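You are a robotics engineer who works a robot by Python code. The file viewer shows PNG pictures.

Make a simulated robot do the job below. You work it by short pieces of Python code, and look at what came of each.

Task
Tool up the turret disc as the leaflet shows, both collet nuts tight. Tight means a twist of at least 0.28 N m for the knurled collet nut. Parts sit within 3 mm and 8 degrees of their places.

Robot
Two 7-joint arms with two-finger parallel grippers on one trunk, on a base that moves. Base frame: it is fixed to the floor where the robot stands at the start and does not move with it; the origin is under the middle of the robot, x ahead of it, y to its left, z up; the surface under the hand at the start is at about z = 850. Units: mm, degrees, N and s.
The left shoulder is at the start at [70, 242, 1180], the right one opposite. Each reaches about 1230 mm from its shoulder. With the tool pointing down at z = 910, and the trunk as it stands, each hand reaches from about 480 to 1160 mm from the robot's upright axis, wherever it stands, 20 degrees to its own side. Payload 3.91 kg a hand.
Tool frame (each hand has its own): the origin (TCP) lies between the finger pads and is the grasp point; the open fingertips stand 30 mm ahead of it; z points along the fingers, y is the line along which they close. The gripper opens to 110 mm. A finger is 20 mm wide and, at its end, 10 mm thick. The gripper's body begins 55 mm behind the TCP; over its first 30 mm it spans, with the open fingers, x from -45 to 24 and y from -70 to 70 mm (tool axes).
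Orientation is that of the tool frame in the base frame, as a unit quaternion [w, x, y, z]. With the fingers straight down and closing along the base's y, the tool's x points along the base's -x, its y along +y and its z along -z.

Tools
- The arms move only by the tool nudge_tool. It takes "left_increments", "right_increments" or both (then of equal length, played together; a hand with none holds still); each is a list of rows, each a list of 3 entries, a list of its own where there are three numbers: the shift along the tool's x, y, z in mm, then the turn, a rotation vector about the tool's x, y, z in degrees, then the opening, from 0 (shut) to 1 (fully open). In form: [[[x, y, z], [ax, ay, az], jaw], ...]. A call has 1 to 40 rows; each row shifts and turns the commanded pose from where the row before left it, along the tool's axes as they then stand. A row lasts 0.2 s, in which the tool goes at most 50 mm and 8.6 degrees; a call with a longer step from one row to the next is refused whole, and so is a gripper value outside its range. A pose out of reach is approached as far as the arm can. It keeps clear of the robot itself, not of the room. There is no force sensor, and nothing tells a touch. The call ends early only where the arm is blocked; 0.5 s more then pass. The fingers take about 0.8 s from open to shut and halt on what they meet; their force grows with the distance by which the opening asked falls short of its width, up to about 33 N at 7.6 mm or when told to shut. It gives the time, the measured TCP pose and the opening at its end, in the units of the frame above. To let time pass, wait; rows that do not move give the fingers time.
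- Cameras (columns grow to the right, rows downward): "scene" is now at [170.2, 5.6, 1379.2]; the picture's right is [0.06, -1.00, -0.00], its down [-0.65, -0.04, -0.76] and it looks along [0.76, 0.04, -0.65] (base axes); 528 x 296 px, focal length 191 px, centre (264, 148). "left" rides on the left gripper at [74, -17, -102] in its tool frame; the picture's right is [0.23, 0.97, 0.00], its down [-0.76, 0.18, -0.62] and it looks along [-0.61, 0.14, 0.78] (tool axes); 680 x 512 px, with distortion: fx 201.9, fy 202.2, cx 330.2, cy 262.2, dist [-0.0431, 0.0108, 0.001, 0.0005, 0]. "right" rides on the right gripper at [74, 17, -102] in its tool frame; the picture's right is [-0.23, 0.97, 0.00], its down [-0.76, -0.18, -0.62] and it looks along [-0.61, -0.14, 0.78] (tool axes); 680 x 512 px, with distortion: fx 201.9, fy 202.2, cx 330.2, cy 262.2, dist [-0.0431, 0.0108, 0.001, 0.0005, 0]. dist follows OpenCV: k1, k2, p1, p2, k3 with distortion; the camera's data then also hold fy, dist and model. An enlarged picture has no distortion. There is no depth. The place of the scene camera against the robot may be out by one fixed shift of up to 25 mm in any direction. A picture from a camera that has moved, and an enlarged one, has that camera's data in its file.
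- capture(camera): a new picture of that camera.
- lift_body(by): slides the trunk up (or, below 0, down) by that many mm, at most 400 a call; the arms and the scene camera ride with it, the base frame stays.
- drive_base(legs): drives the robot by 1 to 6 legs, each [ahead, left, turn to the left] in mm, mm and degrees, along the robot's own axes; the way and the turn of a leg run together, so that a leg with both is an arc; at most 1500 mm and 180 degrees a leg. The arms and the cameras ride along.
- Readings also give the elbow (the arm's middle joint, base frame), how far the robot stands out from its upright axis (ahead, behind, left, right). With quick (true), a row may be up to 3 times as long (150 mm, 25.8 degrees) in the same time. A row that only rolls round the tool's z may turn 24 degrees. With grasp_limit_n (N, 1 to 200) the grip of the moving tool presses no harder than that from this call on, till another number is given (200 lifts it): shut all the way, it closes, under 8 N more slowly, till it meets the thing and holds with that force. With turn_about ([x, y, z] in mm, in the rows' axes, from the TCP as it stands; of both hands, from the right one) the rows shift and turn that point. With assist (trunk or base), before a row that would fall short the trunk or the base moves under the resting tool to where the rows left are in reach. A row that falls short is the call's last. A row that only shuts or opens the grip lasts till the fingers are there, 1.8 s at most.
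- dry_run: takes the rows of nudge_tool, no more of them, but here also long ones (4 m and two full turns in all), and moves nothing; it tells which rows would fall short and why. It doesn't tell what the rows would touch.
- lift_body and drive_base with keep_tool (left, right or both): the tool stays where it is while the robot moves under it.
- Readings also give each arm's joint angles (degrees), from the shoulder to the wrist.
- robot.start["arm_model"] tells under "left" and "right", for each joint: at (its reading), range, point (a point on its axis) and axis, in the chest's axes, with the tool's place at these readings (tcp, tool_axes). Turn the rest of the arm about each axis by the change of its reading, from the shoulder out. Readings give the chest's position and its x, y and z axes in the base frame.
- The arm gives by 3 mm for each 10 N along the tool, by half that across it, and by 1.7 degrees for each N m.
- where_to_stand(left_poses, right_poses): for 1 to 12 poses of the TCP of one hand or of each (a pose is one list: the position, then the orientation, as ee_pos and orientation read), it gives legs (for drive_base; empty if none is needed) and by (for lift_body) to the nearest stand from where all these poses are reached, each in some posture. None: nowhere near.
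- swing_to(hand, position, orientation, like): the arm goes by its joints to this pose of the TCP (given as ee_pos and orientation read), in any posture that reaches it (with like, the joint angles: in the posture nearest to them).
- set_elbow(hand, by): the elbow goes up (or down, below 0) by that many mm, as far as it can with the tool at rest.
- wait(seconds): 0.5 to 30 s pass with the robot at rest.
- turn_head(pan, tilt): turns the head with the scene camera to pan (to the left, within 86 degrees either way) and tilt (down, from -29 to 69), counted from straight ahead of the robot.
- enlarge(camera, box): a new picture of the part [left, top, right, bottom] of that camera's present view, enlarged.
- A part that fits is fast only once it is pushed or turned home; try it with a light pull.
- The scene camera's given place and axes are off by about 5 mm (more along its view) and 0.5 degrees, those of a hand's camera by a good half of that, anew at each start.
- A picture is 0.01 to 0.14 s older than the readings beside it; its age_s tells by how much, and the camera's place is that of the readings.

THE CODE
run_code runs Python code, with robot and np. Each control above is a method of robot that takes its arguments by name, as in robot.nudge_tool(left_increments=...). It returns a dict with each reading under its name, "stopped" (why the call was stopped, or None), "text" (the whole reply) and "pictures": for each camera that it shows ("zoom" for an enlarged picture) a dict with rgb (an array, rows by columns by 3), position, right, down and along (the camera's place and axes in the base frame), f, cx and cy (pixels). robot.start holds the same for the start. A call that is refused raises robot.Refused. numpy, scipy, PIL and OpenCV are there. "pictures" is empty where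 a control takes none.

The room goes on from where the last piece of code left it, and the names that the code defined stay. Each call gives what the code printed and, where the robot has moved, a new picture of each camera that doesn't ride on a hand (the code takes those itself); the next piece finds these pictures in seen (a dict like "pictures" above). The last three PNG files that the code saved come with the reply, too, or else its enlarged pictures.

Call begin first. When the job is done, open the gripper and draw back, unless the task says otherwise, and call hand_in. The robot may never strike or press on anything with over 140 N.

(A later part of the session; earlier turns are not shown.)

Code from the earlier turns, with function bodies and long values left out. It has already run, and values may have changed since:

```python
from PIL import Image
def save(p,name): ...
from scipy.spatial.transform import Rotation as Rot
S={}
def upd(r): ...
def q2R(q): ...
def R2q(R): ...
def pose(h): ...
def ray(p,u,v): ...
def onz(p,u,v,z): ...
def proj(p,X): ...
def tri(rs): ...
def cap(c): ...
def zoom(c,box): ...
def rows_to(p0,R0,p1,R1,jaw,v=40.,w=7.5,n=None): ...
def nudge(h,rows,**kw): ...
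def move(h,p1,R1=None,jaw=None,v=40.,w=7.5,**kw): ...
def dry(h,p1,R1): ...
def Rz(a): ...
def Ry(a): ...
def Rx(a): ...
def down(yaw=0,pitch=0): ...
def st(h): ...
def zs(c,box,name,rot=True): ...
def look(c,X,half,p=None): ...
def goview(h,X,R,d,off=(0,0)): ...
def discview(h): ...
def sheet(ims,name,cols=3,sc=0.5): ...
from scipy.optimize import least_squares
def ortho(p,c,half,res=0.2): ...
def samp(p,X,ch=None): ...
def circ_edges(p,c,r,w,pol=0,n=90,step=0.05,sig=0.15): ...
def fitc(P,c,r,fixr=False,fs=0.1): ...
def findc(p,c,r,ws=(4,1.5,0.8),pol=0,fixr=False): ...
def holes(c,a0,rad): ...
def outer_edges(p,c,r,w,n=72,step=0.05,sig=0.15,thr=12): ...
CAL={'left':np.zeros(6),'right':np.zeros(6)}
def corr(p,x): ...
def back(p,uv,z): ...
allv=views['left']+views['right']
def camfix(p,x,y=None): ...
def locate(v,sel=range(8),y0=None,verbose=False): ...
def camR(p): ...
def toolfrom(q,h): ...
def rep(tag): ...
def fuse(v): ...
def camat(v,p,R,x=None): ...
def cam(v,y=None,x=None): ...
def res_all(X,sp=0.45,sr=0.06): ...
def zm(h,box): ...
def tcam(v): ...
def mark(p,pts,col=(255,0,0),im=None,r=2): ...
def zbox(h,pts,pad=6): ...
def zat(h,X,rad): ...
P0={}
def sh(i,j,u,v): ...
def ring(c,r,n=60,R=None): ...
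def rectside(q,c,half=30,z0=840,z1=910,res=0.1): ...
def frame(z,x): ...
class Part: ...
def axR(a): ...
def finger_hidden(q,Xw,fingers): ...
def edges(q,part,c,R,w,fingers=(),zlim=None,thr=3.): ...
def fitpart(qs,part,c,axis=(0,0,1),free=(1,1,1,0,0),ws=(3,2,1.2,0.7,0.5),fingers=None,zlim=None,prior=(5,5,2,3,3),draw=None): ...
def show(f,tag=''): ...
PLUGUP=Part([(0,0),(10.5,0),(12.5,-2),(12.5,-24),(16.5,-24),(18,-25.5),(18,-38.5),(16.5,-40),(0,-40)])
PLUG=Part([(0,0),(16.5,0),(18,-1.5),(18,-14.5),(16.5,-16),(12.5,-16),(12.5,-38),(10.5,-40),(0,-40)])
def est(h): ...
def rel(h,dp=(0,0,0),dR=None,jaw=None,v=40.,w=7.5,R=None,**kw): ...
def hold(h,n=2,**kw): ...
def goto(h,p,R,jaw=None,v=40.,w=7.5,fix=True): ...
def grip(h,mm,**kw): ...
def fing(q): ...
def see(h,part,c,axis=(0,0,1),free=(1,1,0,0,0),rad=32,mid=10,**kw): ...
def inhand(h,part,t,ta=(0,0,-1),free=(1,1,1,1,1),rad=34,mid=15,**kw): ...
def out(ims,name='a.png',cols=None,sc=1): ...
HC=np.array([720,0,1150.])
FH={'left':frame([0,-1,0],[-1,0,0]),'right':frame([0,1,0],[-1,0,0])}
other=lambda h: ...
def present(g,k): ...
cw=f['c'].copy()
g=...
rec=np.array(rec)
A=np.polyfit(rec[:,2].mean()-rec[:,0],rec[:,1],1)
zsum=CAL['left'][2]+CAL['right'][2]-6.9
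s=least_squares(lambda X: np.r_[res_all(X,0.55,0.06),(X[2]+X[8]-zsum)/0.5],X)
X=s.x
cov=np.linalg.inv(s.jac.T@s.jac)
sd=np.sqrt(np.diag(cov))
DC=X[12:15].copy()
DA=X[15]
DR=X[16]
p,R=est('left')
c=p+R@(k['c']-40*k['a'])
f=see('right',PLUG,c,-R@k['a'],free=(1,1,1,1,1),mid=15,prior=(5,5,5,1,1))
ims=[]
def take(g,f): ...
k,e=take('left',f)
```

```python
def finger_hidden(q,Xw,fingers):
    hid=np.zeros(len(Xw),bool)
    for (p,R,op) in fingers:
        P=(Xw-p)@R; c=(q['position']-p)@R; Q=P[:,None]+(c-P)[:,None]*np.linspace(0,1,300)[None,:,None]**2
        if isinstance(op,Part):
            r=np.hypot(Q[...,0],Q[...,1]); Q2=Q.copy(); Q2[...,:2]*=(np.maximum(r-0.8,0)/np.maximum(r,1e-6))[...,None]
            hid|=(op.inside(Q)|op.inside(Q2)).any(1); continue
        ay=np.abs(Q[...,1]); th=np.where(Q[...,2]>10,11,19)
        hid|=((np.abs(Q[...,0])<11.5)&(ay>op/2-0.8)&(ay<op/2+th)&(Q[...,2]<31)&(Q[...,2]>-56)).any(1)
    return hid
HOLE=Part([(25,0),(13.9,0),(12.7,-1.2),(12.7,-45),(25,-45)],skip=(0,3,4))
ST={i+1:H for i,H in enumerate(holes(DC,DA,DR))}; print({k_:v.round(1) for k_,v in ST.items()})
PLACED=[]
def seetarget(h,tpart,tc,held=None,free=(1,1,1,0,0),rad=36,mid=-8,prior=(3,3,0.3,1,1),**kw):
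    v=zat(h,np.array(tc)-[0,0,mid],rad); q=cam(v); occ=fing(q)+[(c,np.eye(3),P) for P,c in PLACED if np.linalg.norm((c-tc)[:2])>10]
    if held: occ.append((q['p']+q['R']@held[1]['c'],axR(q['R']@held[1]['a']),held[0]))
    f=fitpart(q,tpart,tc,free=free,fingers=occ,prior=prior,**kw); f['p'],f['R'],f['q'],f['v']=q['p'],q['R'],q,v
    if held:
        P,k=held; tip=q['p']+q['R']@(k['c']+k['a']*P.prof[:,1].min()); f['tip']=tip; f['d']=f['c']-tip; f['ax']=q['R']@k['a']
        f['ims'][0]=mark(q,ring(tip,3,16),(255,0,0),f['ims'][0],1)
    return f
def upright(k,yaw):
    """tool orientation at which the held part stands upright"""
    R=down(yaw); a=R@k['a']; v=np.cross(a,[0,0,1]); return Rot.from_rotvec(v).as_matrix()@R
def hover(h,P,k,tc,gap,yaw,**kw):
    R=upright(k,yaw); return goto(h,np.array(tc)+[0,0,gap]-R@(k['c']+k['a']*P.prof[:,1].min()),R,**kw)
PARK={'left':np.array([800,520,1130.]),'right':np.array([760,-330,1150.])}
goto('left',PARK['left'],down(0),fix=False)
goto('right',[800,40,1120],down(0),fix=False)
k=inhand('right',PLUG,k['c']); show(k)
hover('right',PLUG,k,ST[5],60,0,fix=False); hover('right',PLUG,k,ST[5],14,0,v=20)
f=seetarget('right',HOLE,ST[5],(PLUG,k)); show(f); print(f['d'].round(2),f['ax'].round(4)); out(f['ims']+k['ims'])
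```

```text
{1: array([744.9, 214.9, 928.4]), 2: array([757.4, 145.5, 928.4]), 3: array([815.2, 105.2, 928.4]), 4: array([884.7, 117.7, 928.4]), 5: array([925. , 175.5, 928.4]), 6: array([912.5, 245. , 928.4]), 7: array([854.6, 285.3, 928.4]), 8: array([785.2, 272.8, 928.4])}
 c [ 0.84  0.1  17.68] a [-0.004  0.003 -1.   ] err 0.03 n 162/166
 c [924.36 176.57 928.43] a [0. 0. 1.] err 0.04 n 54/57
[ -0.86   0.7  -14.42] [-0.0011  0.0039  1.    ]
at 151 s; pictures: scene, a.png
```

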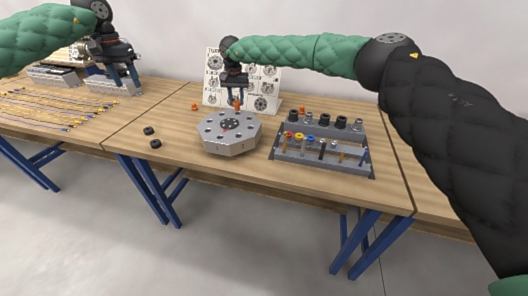

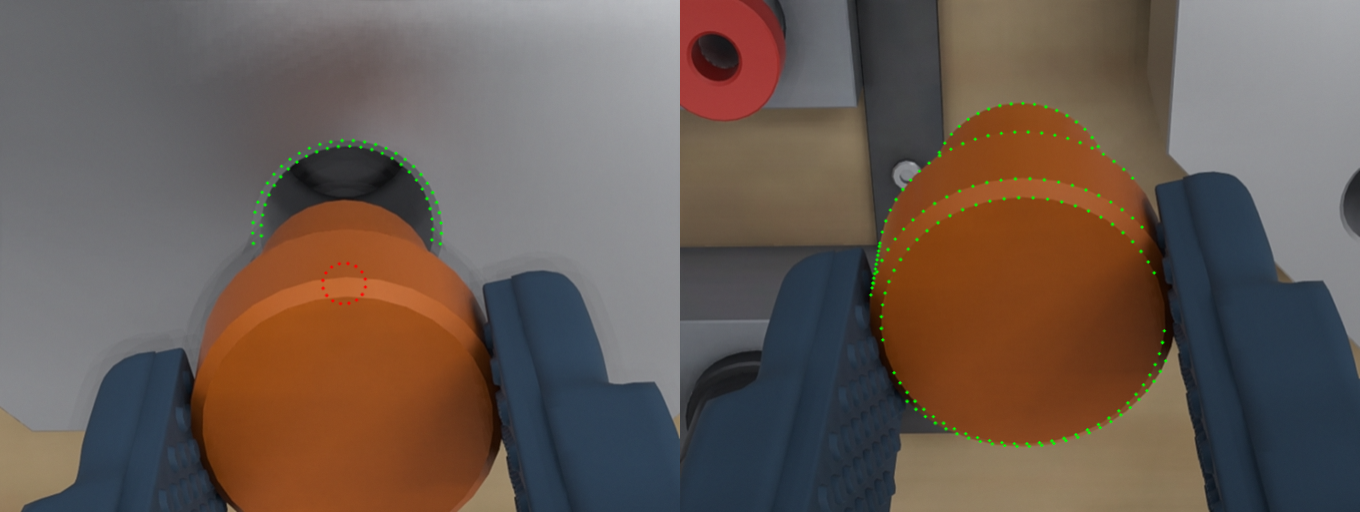

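```python
def align(h,tpart,tc,held,gap,tol=0.35,n=4,f=None,**kw):
    for i in range(n):
        f=seetarget(h,tpart,tc,held,**kw); d=f['d']+[0,0,gap]; tilt=np.degrees(np.hypot(*f['ax'][:2]))
        print(' d',f['d'].round(2),'tilt %.2f err %.2f n %d'%(tilt,f['err'],f['n']),f['c'].round(1))
        if np.hypot(*d[:2])<tol and abs(d[2])<1.5 and tilt<0.35: break
        if i==n-1: break
        assert np.hypot(*d[:2])<5
        dR=Rot.from_rotvec(np.cross(f['ax'],[0,0,1])).as_matrix() if tilt>0.15 else np.eye(3)
        arm=f['tip']-f['p']
        rel(h,d-(dR@arm-arm),dR,R=f['R'],v=10); hold(h,1)
    return f
def lower(h,total,steps,v=4,lagmax=3.0,dxy=(0,0)):
    p0,R0=est(h); done=0
    for s_ in steps:
        rel(h,[dxy[0] if done==0 else 0,dxy[1] if done==0 else 0,-s_],R=R0,v=v); hold(h,1); done+=s_
        p,R=est(h); lag=done-(p0[2]-p[2]); print('  down %.1f lag %.1f'%(done,lag),(p-p0)[:2].round(1),np.degrees(Rot.from_matrix(R@R0.T).as_rotvec()).round(2),'z %.1f'%p[2])
        if lag>lagmax: print('  held up'); return done,lag
    return done,lag
f=align('right',HOLE,ST[5],(PLUG,k),5)
g0=-f['d'][2]
lower('right',0,[g0+6,8,8,3])
k2=inhand('right',PLUG,k['c'],zlim=-17); show(k2); p,R=est('right'); print('top',p+R@k2['c'])
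out(f['ims']+k2['ims'])
```

```text
d [ -0.86   0.7  -14.43] tilt 0.23 err 0.04 n 55 [924.4 176.6 928.4]
 d [ 1.33 -0.9  -6.51] tilt 0.32 err 0.11 n 31 [924.8 175.6 928.4]
 d [ 0.04  1.48 -4.8 ] tilt 0.33 err 0.12 n 38 [925.9 176.3 928.4]
 d [-0.44 -0.1  -5.1 ] tilt 0.33 err 0.12 n 40 [925.1 175.6 928.4]
  down 11.1 lag 3.4 [-0.6  1.4] [-0.1   0.18  0.02] z 983.5
  held up
 c [ 0.83  0.1  17.75] a [-0.007  0.002 -1.   ] err 0.03 n 151/148
top [924.7576801  176.94309904 965.76471403]
at 155 s; pictures: scene, a.png
```

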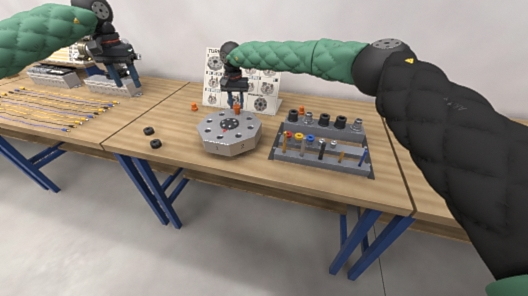

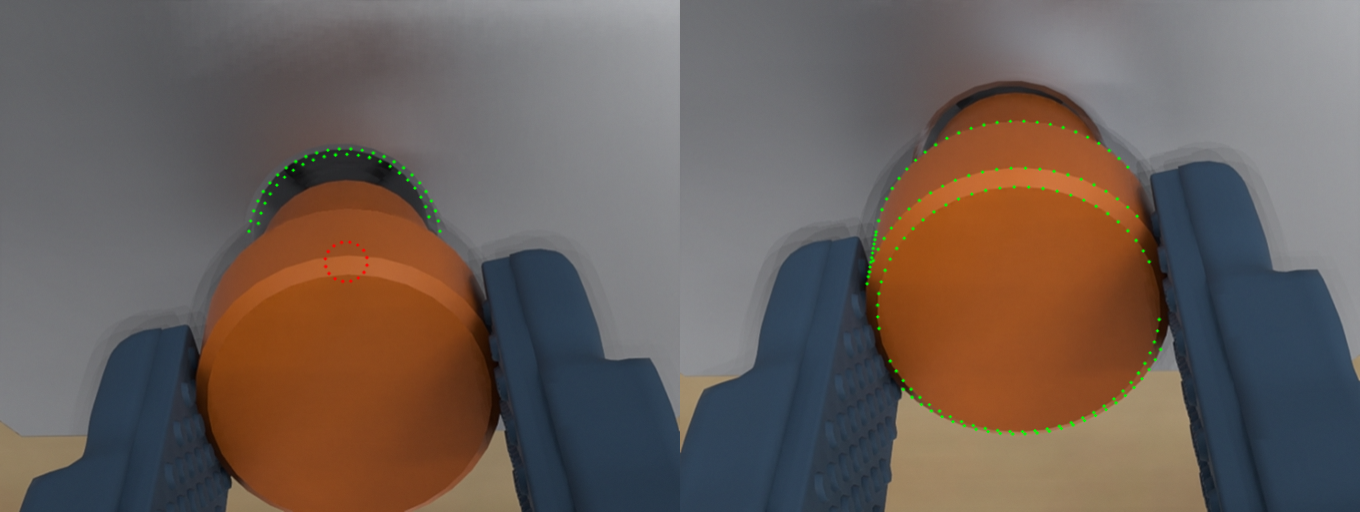

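```python
def gloc(h,held=None,sel=(1,2,3,4,5,6,7,8),box=(130,0,530,300)):
    """tool pose from all the free holes of the disc in view"""
    v=zm(h,list(box)); y=np.zeros(6)
    q=cam(v); g=None
    for w in (2.5,1.5,1,0.6,0.5):
        q=cam(v,y); 
        if g is not None: q['_g']=g
        occ=fing(q)+[(c,np.eye(3),P) for P,c in PLACED]
        if held: occ.append((q['p']+q['R']@held[1]['c'],axR(q['R']@held[1]['a']),held[0]))
        E=[(ST[i],edges(q,HOLE,ST[i],np.eye(3),w,occ)) for i in sel if (ST[i]-q['position'])@q['along']>60]; g=q['_g']
        E=[(c,e) for c,e in E if len(e[0])>5]
        def res(y):
            q=cam(v,y); return np.concatenate([((proj(q,c+e[0])-e[2])*e[1]).sum(1)/e[3] for c,e in E]+[0.3*y/np.array([.6]*3+[.06]*3)])
        s=least_squares(res,y,loss='cauchy',f_scale=w/3); y=s.x
    q=cam(v,y); return q['p'],q['R'],y,len(s.fun),np.median(np.abs(s.fun))
for i in range(2):
    p,R,y,n,e=gloc('right',(PLUG,k2)); print(p.round(2),y.round(2),n,round(e,2),'tip-hole',(p+R@(k2['c']-40*k2['a'])-ST[5]).round(2),(R@k2['a']).round(4))
    hold('right',3)
f=seetarget('right',HOLE,ST[5],(PLUG,k2),rad=20); print(f['d']); out(f['ims'])
```

```text
[926.45 176.1  983.21] [ 0.96 -0.67 -0.31 -0.08 -0.01 -0.05] 421 0.09 tip-hole [ 0.73  0.73 -2.94] [ 0.0009 -0.0007  1.    ]
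[926.44 176.07 983.21] [ 0.93 -0.67 -0.3  -0.07 -0.   -0.08] 420 0.09 tip-hole [ 0.69  0.64 -2.94] [0.0015 0.0003 1.    ]
[ 0.25579281 -0.02385466  2.73851443]
at 157 s; pictures: scene, a.png
```

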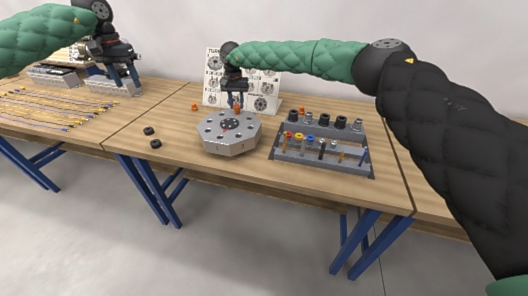

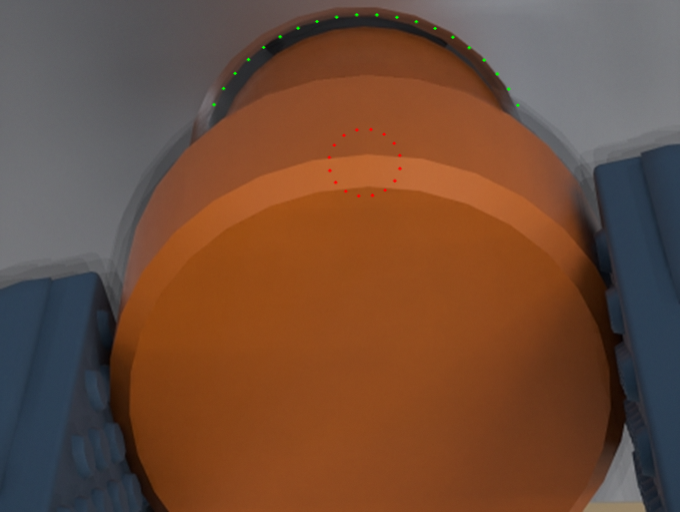

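```python
def where(h,P,k,tc):
    p,R,y,n,e=gloc(h,(P,k)); d=p+R@(k['c']+P.prof[:,1].min()*k['a'])-tc; ax=R@k['a']
    print('  tip-hole',d.round(2),'tilt',np.degrees(ax[:2]).round(2),n,round(e,2)); return d,ax,p,R
rel('right',[-1.0,-1.0,0]); hold('right',1); d,ax,p,R=where('right',PLUG,k2,ST[5])
if d[2]<-4:
    for s_ in (8,8):
        rel('right',[0,0,-s_],v=4); hold('right',1); d,ax,p,R=where('right',PLUG,k2,ST[5])
f=seetarget('right',HOLE,ST[5],(PLUG,k2),rad=30) if d[2]>-6 else None
k3=inhand('right',PLUG,k['c'],zlim=-17); show(k3); out(k3['ims'])
```

```text
tip-hole [-0.09  0.36 -6.4 ] tilt [-0.38 -0.1 ] 408 0.09
  tip-hole [ -0.07   0.34 -14.35] tilt [-0.32 -0.19] 371 0.08
  tip-hole [ -0.08   0.22 -21.27] tilt [-0.29 -0.25] 334 0.1
 c [ 0.84  0.12 17.68] a [-0.004  0.002 -1.   ] err 0.02 n 152/148
at 160 s; pictures: scene, a.png
```

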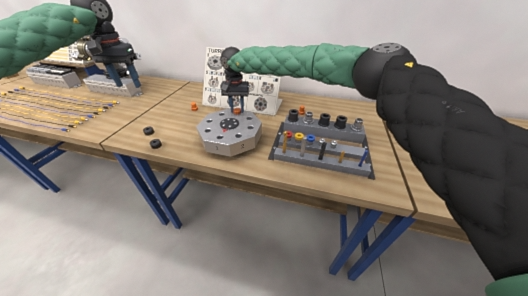

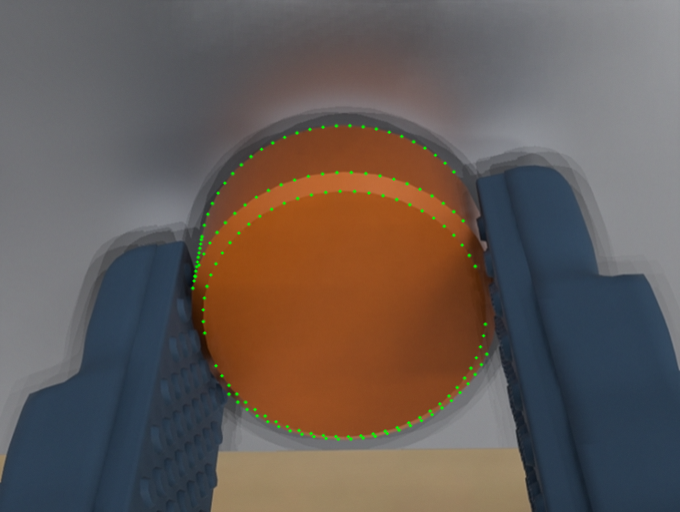

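```python
for s_ in (3.5,2.5):
    rel('right',[0,0,-s_],v=3); hold('right',1); d,ax,p,R=where('right',PLUG,k2,ST[5])
k3=inhand('right',PLUG,k['c'],zlim=-17); show(k3)
grip('right',55); rel('right',[0,0,60],v=20); hold('right',1)
def seated(h,P,c,zlim,rad=34,free=(1,1,1,0,0),mid=8):
    p,R,y,n,e=gloc(h); v=zat(h,np.array(c)-[0,0,mid],rad); q=camat(v,p,R)
    f=fitpart(q,P,c,free=free,fingers=fing(q)+[(c_,np.eye(3),P_) for P_,c_ in PLACED if np.linalg.norm((c_-c)[:2])>10],zlim=zlim); print('seat offset',(f['c']-c).round(2),f['a'].round(3),'err %.2f'%f['err'],f['n'],'loc',n,round(e,2)); return f
f=seated('right',PLUG,ST[5]+[0,0,16],-16.1); out(f['ims'])
PLACED.append((PLUG,ST[5]+[0,0,16]))
```

```text
tip-hole [ -0.     0.37 -24.08] tilt [-0.07 -0.22] 326 0.1
  tip-hole [ -0.01   0.34 -24.11] tilt [-0.   -0.13] 325 0.1
 c [ 0.83  0.1  17.66] a [-0.005  0.001 -1.   ] err 0.03 n 151/148
seat offset [0.08 0.41 0.11] [0. 0. 1.] err 0.02 180 loc 393 0.11
at 164 s; pictures: scene, a.png
```

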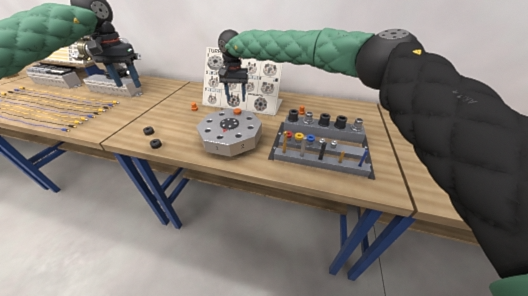

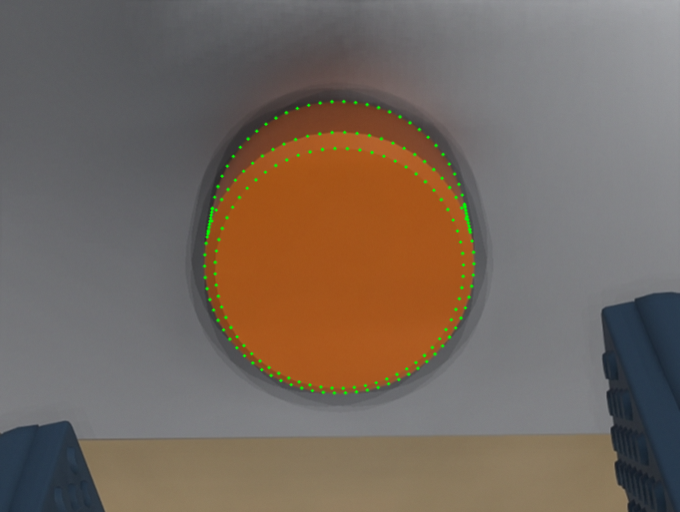

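```python
def pick(h,P,c,tz,yaw,op,hov=55,mid=15,rad=32,zlim=None,lift=60,minop=5,free=(1,1,1,0,0),prior=(5,5,2,3,3),**kw):
    """grip the upright part whose top is at c so that the top lies at tool z = tz"""
    goto(h,np.array(c)+[0,0,hov],down(yaw),jaw=op/110)
    f=see(h,P,c,free=free,mid=mid,rad=rad,zlim=zlim,prior=prior); show(f,'hover'); 
    assert f['err']<0.2 and np.linalg.norm(f['c']-c)<7
    rel(h,f['c']+[0,0,tz]-f['p'],v=20); hold(h,1)
    g=see(h,P,f['c'],free=free,mid=mid,rad=rad,zlim=zlim,prior=prior); print(' at grip',g['t'].round(2),'err %.2f'%g['err'])
    if np.abs(g['t']-[0,0,tz]).max()>1.0:
        assert np.abs(g['t']-[0,0,tz]).max()<5
        rel(h,g['R']@(g['t']-[0,0,tz])); hold(h,1)
        g=see(h,P,f['c'],free=free,mid=mid,rad=rad,zlim=zlim,prior=prior); print(' at grip',g['t'].round(2),'err %.2f'%g['err'])
    o=grip(h,0,**kw); print(' open',o); assert o>minop
    if lift: rel(h,[0,0,lift],v=10); hold(h,1)
    return f,g
move('right',[800,0,1100],down(0)); move('right',PARK['right'],down(0))
P0['p2']=np.array([1080,440.8,890.])
goto('left',P0['p2']+[-20,0,130],down(0),fix=False)
f,g=pick('left',PLUGUP,P0['p2'],10,0,55,mid=20)
k=inhand('left',PLUGUP,g['t']); show(k); out(g['ims']+k['ims'])
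```

```text
FAR OFF [1066.43890249  440.50623712  995.15360073] [1080.   440.8  945. ]
hover c [1080.14  440.68  889.78] a [0. 0. 1.] err 0.02 n 281/299
 at grip [-13.71  -1.71  98.77] err 0.02
Traceback (most recent call last):
  File "code37", line 19, in <module>
    f,g=pick('left',PLUGUP,P0['p2'],10,0,55,mid=20)
        ~~~~^^^^^^^^^^^^^^^^^^^^^^^^^^^^^^^^^^^^^^^
  File "code37", line 10, in pick
    assert np.abs(g['t']-[0,0,tz]).max()<5
           ^^^^^^^^^^^^^^^^^^^^^^^^^^^^^^^
AssertionError
at 174 s; pictures: scene, 461_zoom.png, 465_zoom.png
```

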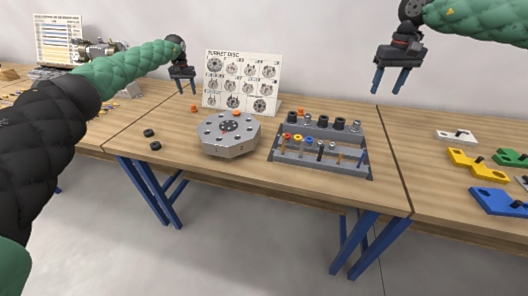

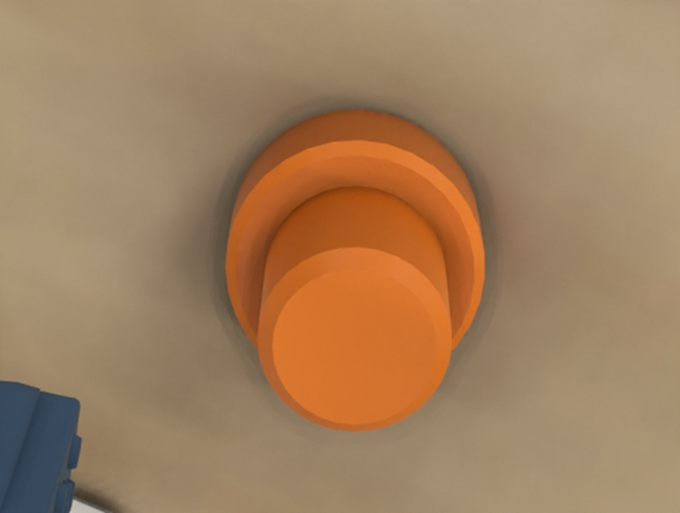

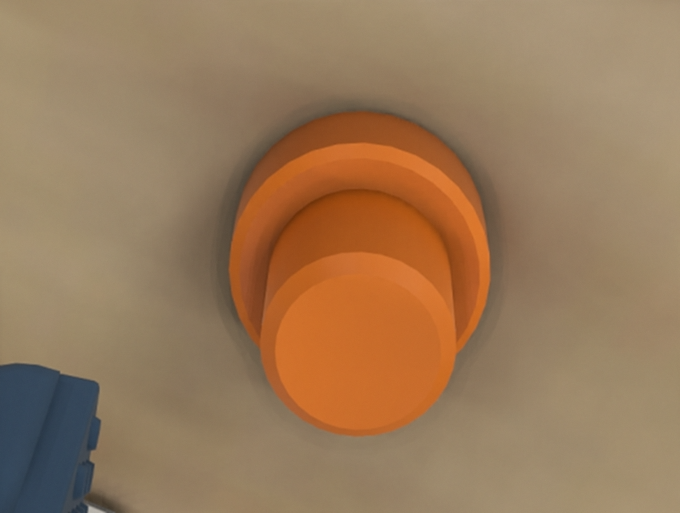

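```python
st('left'); print(S['left_elbow'])
print(dry('left',[1080,440.7,900],down(0)))
print(dry('left',[1080,440.7,900],down(25)))
def nudge(h,rows,**kw):
    r=None
    for i in range(0,len(rows),40):
        r=upd(robot.nudge_tool(**{h+'_increments':rows[i:i+40]},**kw))
        extra=[l for l in r['text'].split('\n') if l.split(':')[0] not in S]
        if extra: print('NOTE',extra)
        if r['stopped']: print('STOPPED',r['stopped']); break
    return r
```

```text
left [1065.6  442.1  989.9] z [ 0.004  0.004 -1.   ] yaw 0.1 open 55.0 J [89.5, 30.9, -87.7, 40.4, -92.2, 90.3, -170.4] t 173.8
[553.3, 489.0, 1182.9]
left hand would fall short: row 1, 2, 3 (row 1: joint 7 at its end (1 is at the shoulder); short by 19.0 mm and 0.0 degrees; another posture of the arm reaches the last pose; with assist the robot looks for a place from which the rows are in reach)
every row is in reach
at 174 s; pictures: scene
```

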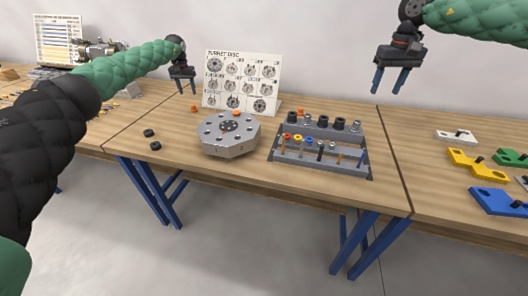

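```python
def goto(h,p,R,jaw=None,v=40.,w=7.5,fix=True):
    p=np.array(p,float); r=move(h,p,R,jaw,v,w)
    assert not r['stopped']
    assert np.linalg.norm(p-pose(h)[0])<10 and np.degrees(Rot.from_matrix(R@pose(h)[1].T).magnitude())<3,('far off',pose(h)[0],p)
    if not fix: return r
    hold(h,1); p0,R0=est(h)
    r=rel(h,p-p0,R@R0.T,R=R0); hold(h,1); return r
f,g=pick('left',PLUGUP,P0['p2'],10,25,55,mid=20)
k=inhand('left',PLUGUP,g['t']); show(k)
goto('left',[950,430,1080],down(20),fix=False)
f=present('left',k)
out(g['ims']+k['ims']+f['ims'],cols=3,sc=0.7)
```

```text
hover c [1078.98  441.19  890.2 ] a [0. 0. 1.] err 0.02 n 262/296
 at grip [ 1.11 -1.82 10.66] err 0.02
 at grip [0.24 0.66 9.68] err 0.02
 open 23.4
 c [-0.49 -0.01  9.95] a [ 0.002 -0.003 -1.   ] err 0.02 n 160/161
 c [ 719.09   -0.84 1151.1 ] a [ 0.002 -1.    -0.006] err 0.02 n 198/204
expected [ 719.48    0.75 1151.22] [ 0.003 -1.    -0.004] in tool [ 1.13  1.98 54.25] [-0.003 -0.005 -1.   ]
left [ 718.    50.1 1152.6] z [ 0. -1.  0.] yaw 90.0 open 23.4 J [58.8, 46.6, -52.4, 112.9, -42.5, 38.4, -146.6] t 195.4
right [ 720.   -55.3 1148.8] z [0.003 1.    0.   ] yaw -180.0 open 62.3 J [64.9, 49.6, -60.8, 112.6, -33.1, 35.3, -154.6] t 195.4
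at 195 s; pictures: scene, a.png
```

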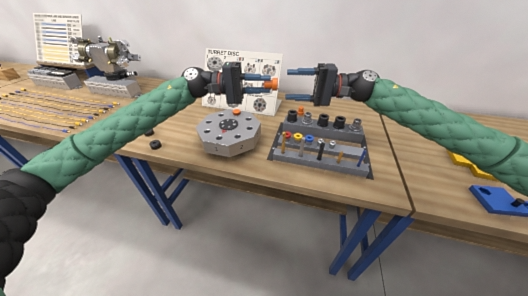

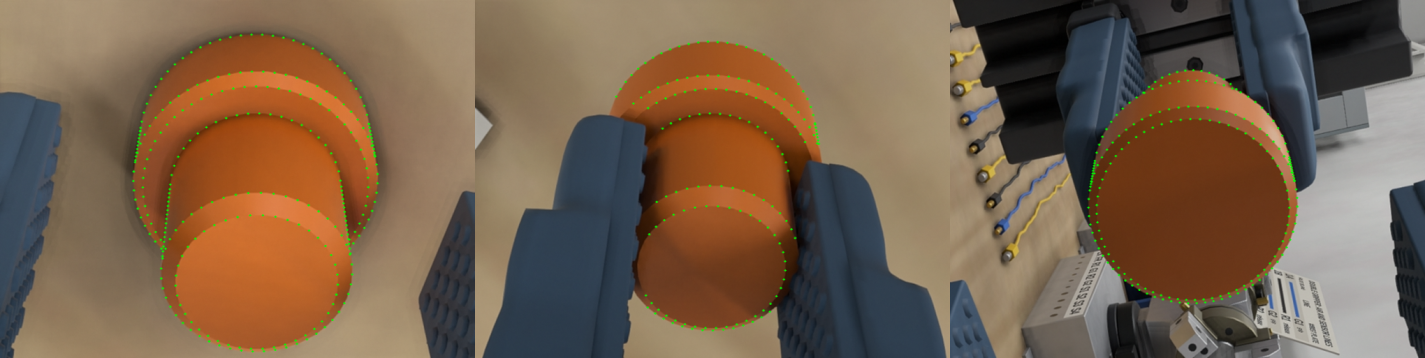

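```python
k,e=take('left',f)
Qs=[cam(v,X[18+6*i:24+6*i]) for i,v in enumerate(allv)]
Image.fromarray(np.hstack([rectside(Qs[3],DC,50,900,960),])).save('a.png')
for zt in (3,4,5,6):
    o=[findc(q,DC+[0,0,zt],40,ws=(2,1,0.6),pol=0) for q in Qs]
    c=np.array([x[0] for x in o]); print(zt,(c.mean(0)-DC).round(2),c.std(0).round(2),np.mean([x[1] for x in o]).round(2),np.mean([x[2] for x in o]).round(3))
Image.fromarray(ortho(Qs[0],DC+[0,0,4],50,0.12)).save('b.png')
```

```text
before [-0.95 -0.67 16.25] [-0.004 -0.005 -1.   ]
open 34.3
 c [-0.61  0.06 16.22] a [ 0.005 -0.004 -1.   ] err 0.02 n 165/167
3 [0.04 0.04 3.  ] [0.29 0.24 0.  ] 40.41 0.108
4 [-0.05 -0.02  4.  ] [0.16 0.11 0.  ] 40.21 0.097
5 [-0.06 -0.03  5.  ] [0.17 0.1  0.  ] 39.92 0.065
6 [-0.16 -0.06  6.  ] [0.35 0.25 0.  ] 39.72 0.063
at 202 s; pictures: scene, a.png, b.png
```

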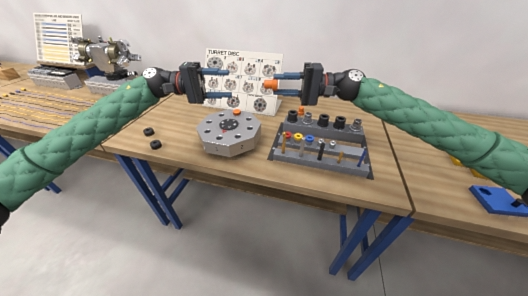

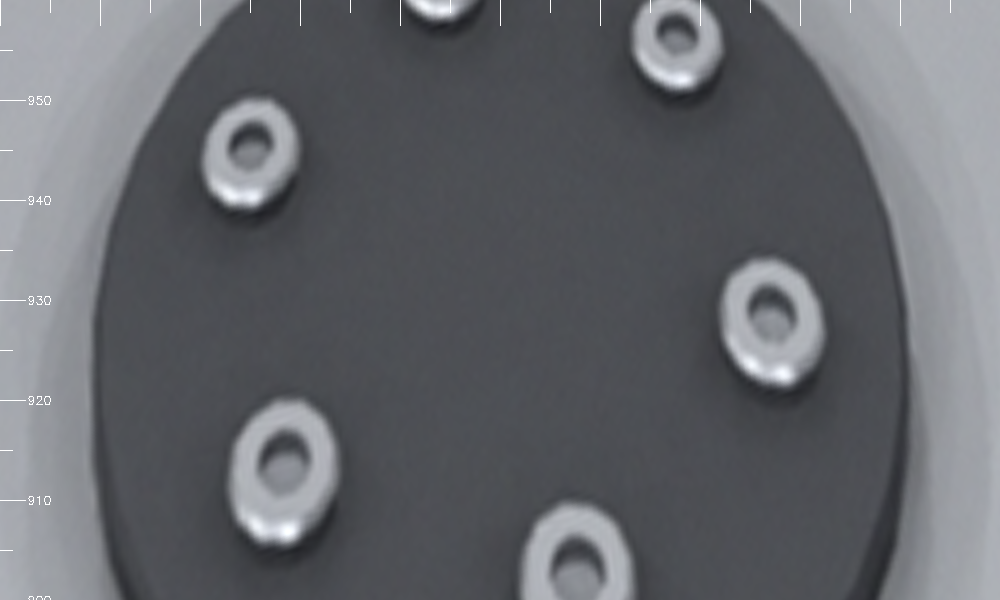

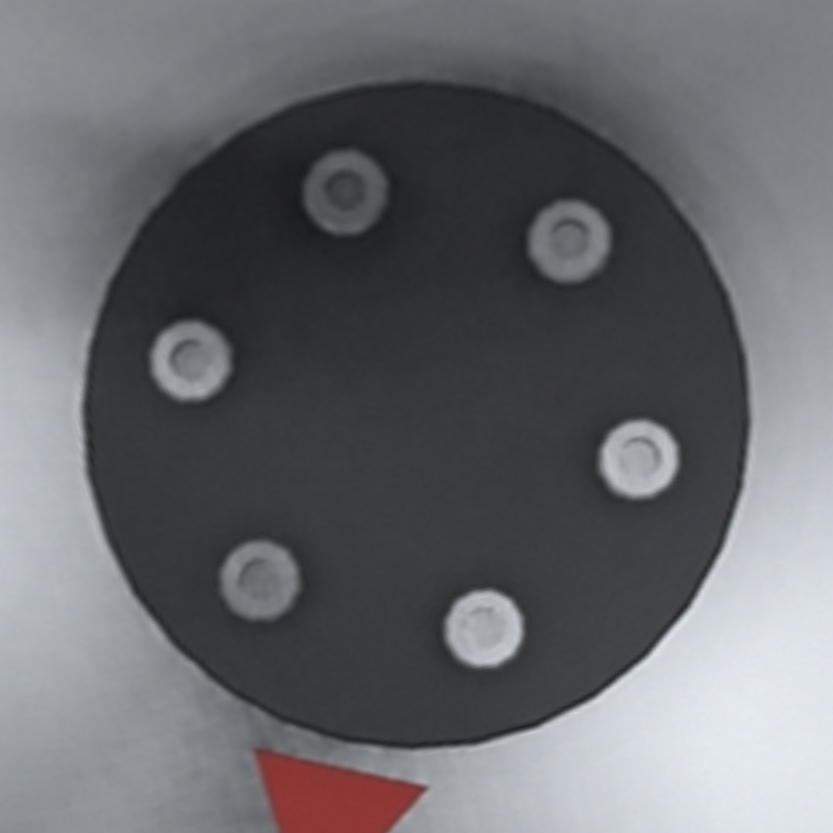

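```python
HUBP=Part([(0,0),(40,0),(40,-4.5),(0,-4.5)])
FREE={1,2,3,4,6,7,8}
PLACED=[(PLUG,ST[5]+[0.08,0.35,16])]
_fh=finger_hidden
def finger_hidden(q,Xw,fingers):
    hid=np.zeros(len(Xw),bool)
    if not len(Xw): return hid
    for (p,R,op) in fingers:
        P=(Xw-p)@R; c=(q['position']-p)@R
        if isinstance(op,Part):
            d=c-P; t=np.clip(-(P[:,:2]*d[:,:2]).sum(1)/((d[:,:2]**2).sum(1)+1e-9),0,1); near=np.linalg.norm(P[:,:2]+t[:,None]*d[:,:2],axis=1)<op.rmax+1
            if near.any():
                Q=P[near][:,None]+d[near][:,None]*np.linspace(0.003,1,260)[None,:,None]
                r=np.hypot(Q[...,0],Q[...,1]); Q2=Q.copy(); Q2[...,:2]*=(np.maximum(r-0.6,0)/np.maximum(r,1e-6))[...,None]
                hid[near]|=(op.inside(Q)|op.inside(Q2)).any(1)
            continue
        Q=P[:,None]+(c-P)[:,None]*np.linspace(0,1,200)[None,:,None]**1.5
        ay=np.abs(Q[...,1]); th=np.where(Q[...,2]>10,11,19)
        hid|=((np.abs(Q[...,0])<11.5)&(ay>op/2-0.8)&(ay<op/2+th)&(Q[...,2]<30)&(Q[...,2]>-56)).any(1)
        hid|=((Q[...,0]<26)&(Q[...,0]>-45)&(ay<72)&(Q[...,2]<-53)).any(1)
    return hid
def gloc(h,held=None,box=(130,0,530,300),draw=False):
    v=zm(h,list(box)); y=np.zeros(6); g=None
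    marks=[(HOLE,ST[i]) for i in FREE]+[(HUBP,DC+[0,0,4.5])]+PLACED
    for w in (2.5,1.3,0.7,0.5):
        q=cam(v,y)
        if g is not None: q['_g']=g
        occ=fing(q)
        if held: occ.append((q['p']+q['R']@held[1]['c'],axR(q['R']@held[1]['a']),held[0]))
        E=[]
        for P,c in marks:
            u=proj(q,c)[0]
            if (c-q['position'])@q['along']<50 or not(-120<u[0]<800 and -120<u[1]<630): continue
            e=edges(q,P,c,np.eye(3),w,occ+[(c_,np.eye(3),P_) for P_,c_ in PLACED if c_ is not c],zlim=None if P is HOLE else DC[2]-c[2]-0.2)
            if len(e[0])>5: E.append((c,e))
        g=q['_g']
        def res(y):
            q=cam(v,y); return np.concatenate([((proj(q,c+e[0])-e[2])*e[1]).sum(1)/e[3] for c,e in E]+[0.4*y/np.array([.6]*3+[.06]*3)])
        s=least_squares(res,y,loss='cauchy',f_scale=w/3); y=s.x
    q=cam(v,y)
    global GIM
    GIM=mark(q,np.vstack([c+e[0] for c,e in E]),(0,255,0),None,1)
    return q['p'],q['R'],y,len(s.fun),np.median(np.abs(s.fun))
def insert(h,P,k,tc,depth,meas=None,tol=0.45,step=8,push=2.0,gap=3,lagmax=5,maxit=16):
    """lower the held part's tip to depth under tc"""
    meas=meas or (lambda: where(h,P,k,tc))
    for i in range(6):
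        d,ax,p,R=meas(); tilt=np.degrees(np.hypot(*ax[:2]))
        assert np.hypot(*d[:2])<5
        if np.hypot(*d[:2])<tol and d[2]<gap+2 and tilt<0.35: break
        dR=Rot.from_rotvec(np.cross(ax,[0,0,1])).as_matrix() if tilt>0.25 else np.eye(3)
        arm=tc+d-p; m=-d*np.array([.8,.8,1])+[0,0,gap]
        if abs(m[2])<1.5: m[2]=0
        rel(h,m-(dR@arm-arm),dR,R=R,v=8); hold(h,1)
    zc=d[2]
    for i in range(maxit):
        lag=d[2]-zc
        if d[2]<-depth+0.7 and lag>push-1.0: print('  seated, lag %.1f'%lag); return True
        if zc<=-depth-push-1.5 and lag<1.0: print('  no seat felt'); return False
        if lag>2.2 and d[2]>-depth+0.7:
            print('  held up, lag %.1f'%lag)
            if lag>lagmax+2: return False
            dz=0; xy=-1.2*d[:2]
        else:
            dz=-min(step if d[2]<-4 else 6.5,max(1.5,zc+depth+push)); xy=-0.6*d[:2] if np.hypot(*d[:2])>0.25 else np.zeros(2)
        rel(h,[xy[0],xy[1],dz],R=R,v=4); hold(h,1); zc+=dz
        d,ax,p,R=meas()
    return False
goto('left',PARK['left'],down(0),fix=False)
goto('right',[770,40,1120],down(0),fix=False)
k=inhand('right',PLUG,k['c']); show(k)
hover('right',PLUG,k,ST[2],60,0,fix=False); hover('right',PLUG,k,ST[2],12,0,v=20)
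where('right',PLUG,k,ST[2]); out([GIM])
```

```text
c [-0.48  0.05 16.15] a [ 0.005 -0.003 -1.   ] err 0.02 n 160/167
  tip-hole [-0.   -0.73 12.53] tilt [-0.22 -0.13] 388 0.16
at 213 s; pictures: scene, a.png
```

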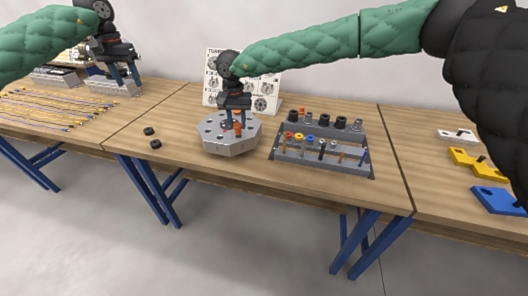

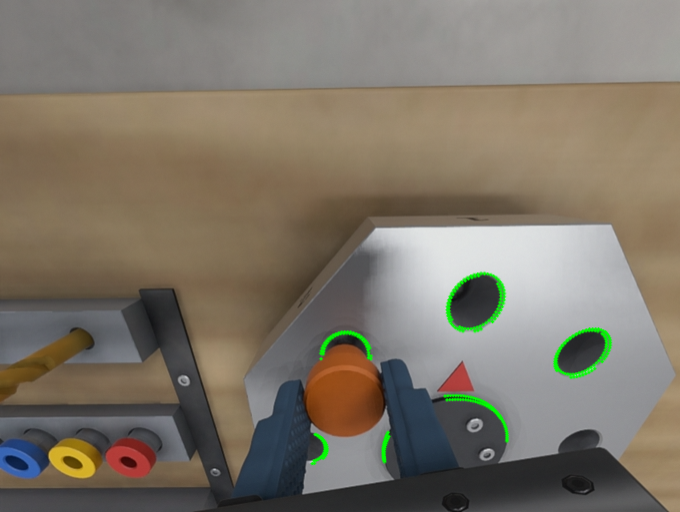

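```python
ok=insert('right',PLUG,k,ST[2],24)
k3=inhand('right',PLUG,k['c'],zlim=-17); show(k3)
if ok:
    grip('right',55); rel('right',[0,0,60],v=20); hold('right',1); FREE.discard(2)
    f=seated('right',PLUG,ST[2]+[0,0,16],-16.1); out(f['ims']+[GIM]); PLACED.append((PLUG,np.r_[f['c'][:2],DC[2]+16]))
```

```text
tip-hole [ 0.   -0.72 12.54] tilt [-0.22 -0.12] 388 0.15
  tip-hole [-0.39 -0.64  2.76] tilt [-0.22 -0.04] 356 0.16
  tip-hole [ 0.01 -0.76  4.2 ] tilt [-0.24 -0.07] 361 0.15
  tip-hole [ 0.05 -0.73  4.1 ] tilt [-0.2  -0.04] 362 0.16
  tip-hole [ 0.04 -0.72  4.08] tilt [-0.2  -0.07] 360 0.16
  tip-hole [0.17 0.31 4.29] tilt [-0.17 -0.11] 357 0.15
  tip-hole [ 0.45  0.69 -2.48] tilt [-0.26 -0.04] 341 0.16
  tip-hole [ -0.11   0.16 -10.83] tilt [-0.38 -0.21] 281 0.13
  tip-hole [  0.04   0.16 -18.11] tilt [-0.6   0.01] 245 0.11
  tip-hole [  0.3    0.52 -25.18] tilt [-0.32 -0.28] 228 0.11
  tip-hole [  0.31   0.57 -25.25] tilt [-0.3  -0.39] 230 0.11
  tip-hole [  0.26   0.52 -25.19] tilt [-0.23 -0.32] 229 0.11
  seated, lag 2.5
 c [-0.47  0.07 16.1 ] a [ 0.005 -0.004 -1.   ] err 0.03 n 149/148
seat offset [ 0.07  0.02 -0.39] [0. 0. 1.] err 0.03 188 loc 414 0.17
at 224 s; pictures: scene, a.png
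```

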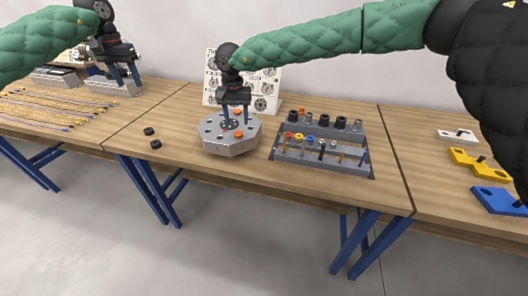

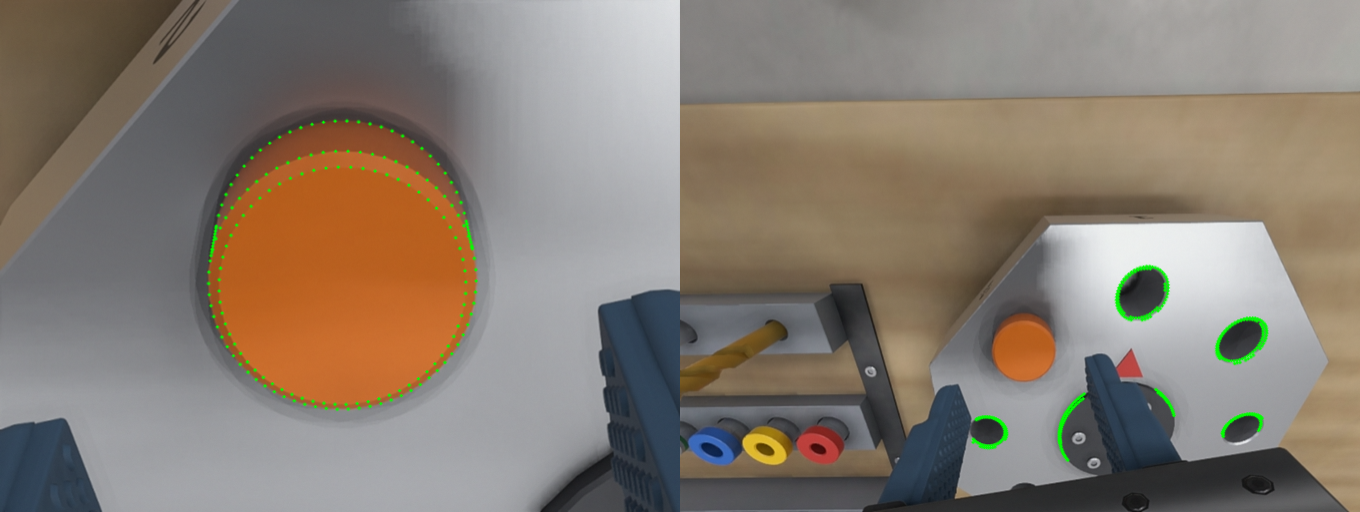

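```python
goto('right',[800,60,1100],down(0),fix=False)
print(dry('right',[1085,-143,1030],down(-25)))
goto('right',[1085,-143,1030],down(-25),fix=False); hold('right',1)
v=zat('right',[1085,-143,870],60); q=cam(v)
im=v['rgb'].astype(int); m=(im[...,0]>im[...,2]+90)&(im[...,0]>1.5*im[...,1]); yy,xx=np.nonzero(m); c=onz(q,xx.mean(),yy.mean(),872); c[2]=890; print(c)
f=fitpart(q,PLUGUP,c,ws=(5,3,2,1,.6,.5)); show(f); P0['p3']=f['c']; out(f['ims']+[cap('right')['rgb']])
print(dry('right',P0['p3']+[0,0,10],down(-25)))
```

```text
every row is in reach
[1070.0779587  -130.55390239  890.        ]
 c [1072.25 -132.28  889.87] a [0. 0. 1.] err 0.02 n 299/309
every row is in reach
at 228 s; pictures: scene, a.png
```

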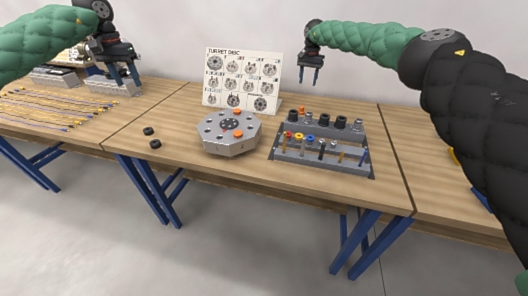

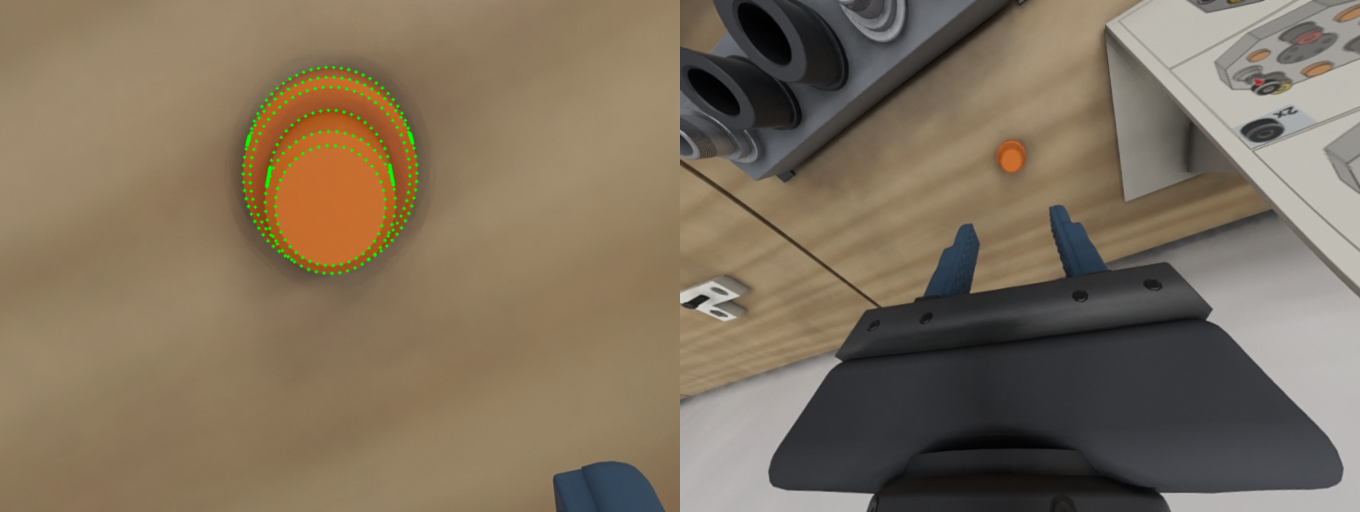

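```python
f,g=pick('right',PLUGUP,P0['p3'],10,-25,55,mid=20)
k=inhand('right',PLUGUP,g['t']); show(k)
rel('right',[0,0,100])
goto('right',[900,-200,1100],down(-20),fix=False)
f=present('right',k)
out(g['ims']+k['ims']+f['ims'],cols=3,sc=0.7)
```

```text
hover c [1072.29 -132.3   890.91] a [0. 0. 1.] err 0.02 n 280/294
 at grip [0.62 0.21 9.  ] err 0.02
 at grip [-0.67 -0.45  9.65] err 0.02
 open 23.5
 c [-0.63  0.07  9.47] a [ 0.004 -0.002 -1.   ] err 0.02 n 157/164
 c [ 719.56    1.06 1148.75] a [0.006 1.    0.001] err 0.04 n 203/208
expected [ 719.29    0.09 1150.33] [0.007 1.    0.002] in tool [-0.56  1.61 54.45] [-0.005 -0.006 -1.   ]
right [ 718.7  -49.4 1150.8] z [0.006 1.    0.001] yaw 179.8 open 23.5 J [67.2, 50.0, -63.8, 112.9, -30.7, 33.7, -156.5] t 252.2
left [ 718.1   55.3 1150.7] z [-0.001 -1.     0.006] yaw 165.9 open 62.4 J [56.0, 45.5, -48.7, 112.7, -44.9, 40.4, -145.0] t 252.2
at 252 s; pictures: scene, a.png
```

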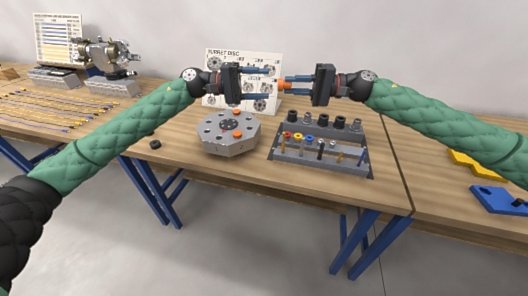

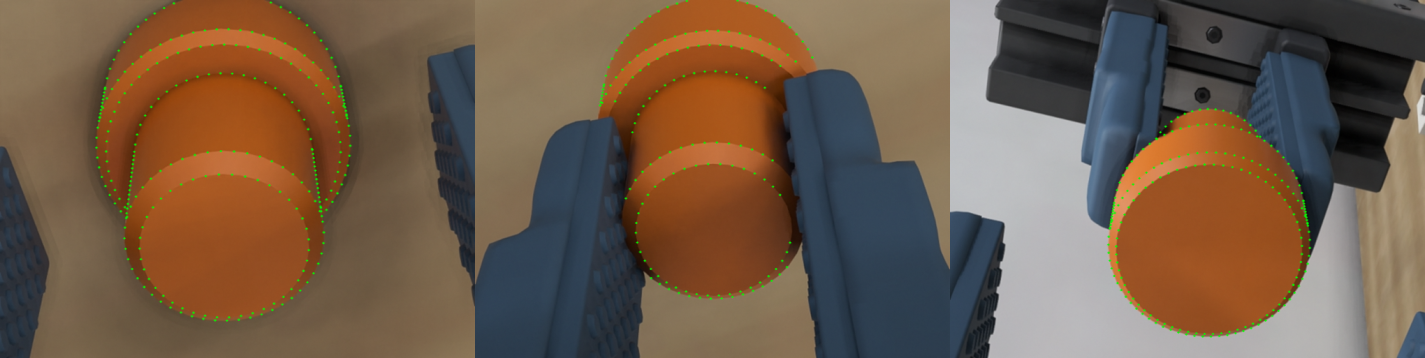

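```python
k,e=take('right',f)
goto('right',PARK['right'],down(0),fix=False)
goto('left',[780,270,1120],down(0),fix=False)
k=inhand('left',PLUG,k['c']); show(k)
hover('left',PLUG,k,ST[8],60,20,fix=False); hover('left',PLUG,k,ST[8],12,20,v=20)
ok=insert('left',PLUG,k,ST[8],24)
k3=inhand('left',PLUG,k['c'],zlim=-17); show(k3)
if ok:
    grip('left',55); rel('left',[0,0,60],v=20); hold('left',1); FREE.discard(8)
    f=seated('left',PLUG,ST[8]+[0,0,16],-16.1); out(f['ims']+[GIM]); PLACED.append((PLUG,np.r_[f['c'][:2],DC[2]+16]))
```

```text
before [ 1.68 -1.05 17.26] [-0.005 -0.006 -1.   ]
before [-0.34  0.16 16.5 ] [-0.006 -0.007 -1.   ]
open 34.4
 c [-1.21  0.01 17.04] a [-0.007 -0.004 -1.   ] err 0.03 n 157/167
 c [-1.23 -0.02 17.14] a [-0.008 -0.004 -1.   ] err 0.03 n 156/166
  tip-hole [-0.05  1.04 12.81] tilt [-0.    0.03] 783 0.16
  tip-hole [0.07 0.65 2.57] tilt [0.16 0.17] 695 0.13
  tip-hole [-0.98  0.34  2.2 ] tilt [0.16 0.16] 687 0.13
  tip-hole [-0.75 -1.06  1.55] tilt [0.14 0.15] 697 0.13
  tip-hole [ 1.29 -0.26  2.1 ] tilt [0.14 0.1 ] 702 0.13
  tip-hole [0.19 0.45 2.69] tilt [0.13 0.12] 703 0.13
  tip-hole [-0.19  0.34 -5.03] tilt [0.1  0.27] 605 0.12
  tip-hole [ -0.23   0.17 -13.07] tilt [0.01 0.31] 550 0.11
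  tip-hole [ -0.23  -0.04 -21.09] tilt [0.23 0.46] 470 0.09
  tip-hole [  0.11  -0.22 -25.63] tilt [0.33 0.8 ] 430 0.09
  tip-hole [  0.14  -0.22 -25.64] tilt [0.25 0.82] 431 0.09
  seated, lag 1.9
 c [-1.19 -0.01 17.03] a [-0.009 -0.004 -1.   ] err 0.02 n 145/145
seat offset [ 0.19  0.09 -0.22] [0. 0. 1.] err 0.03 189 loc 842 0.21
at 280 s; pictures: scene, a.png
```

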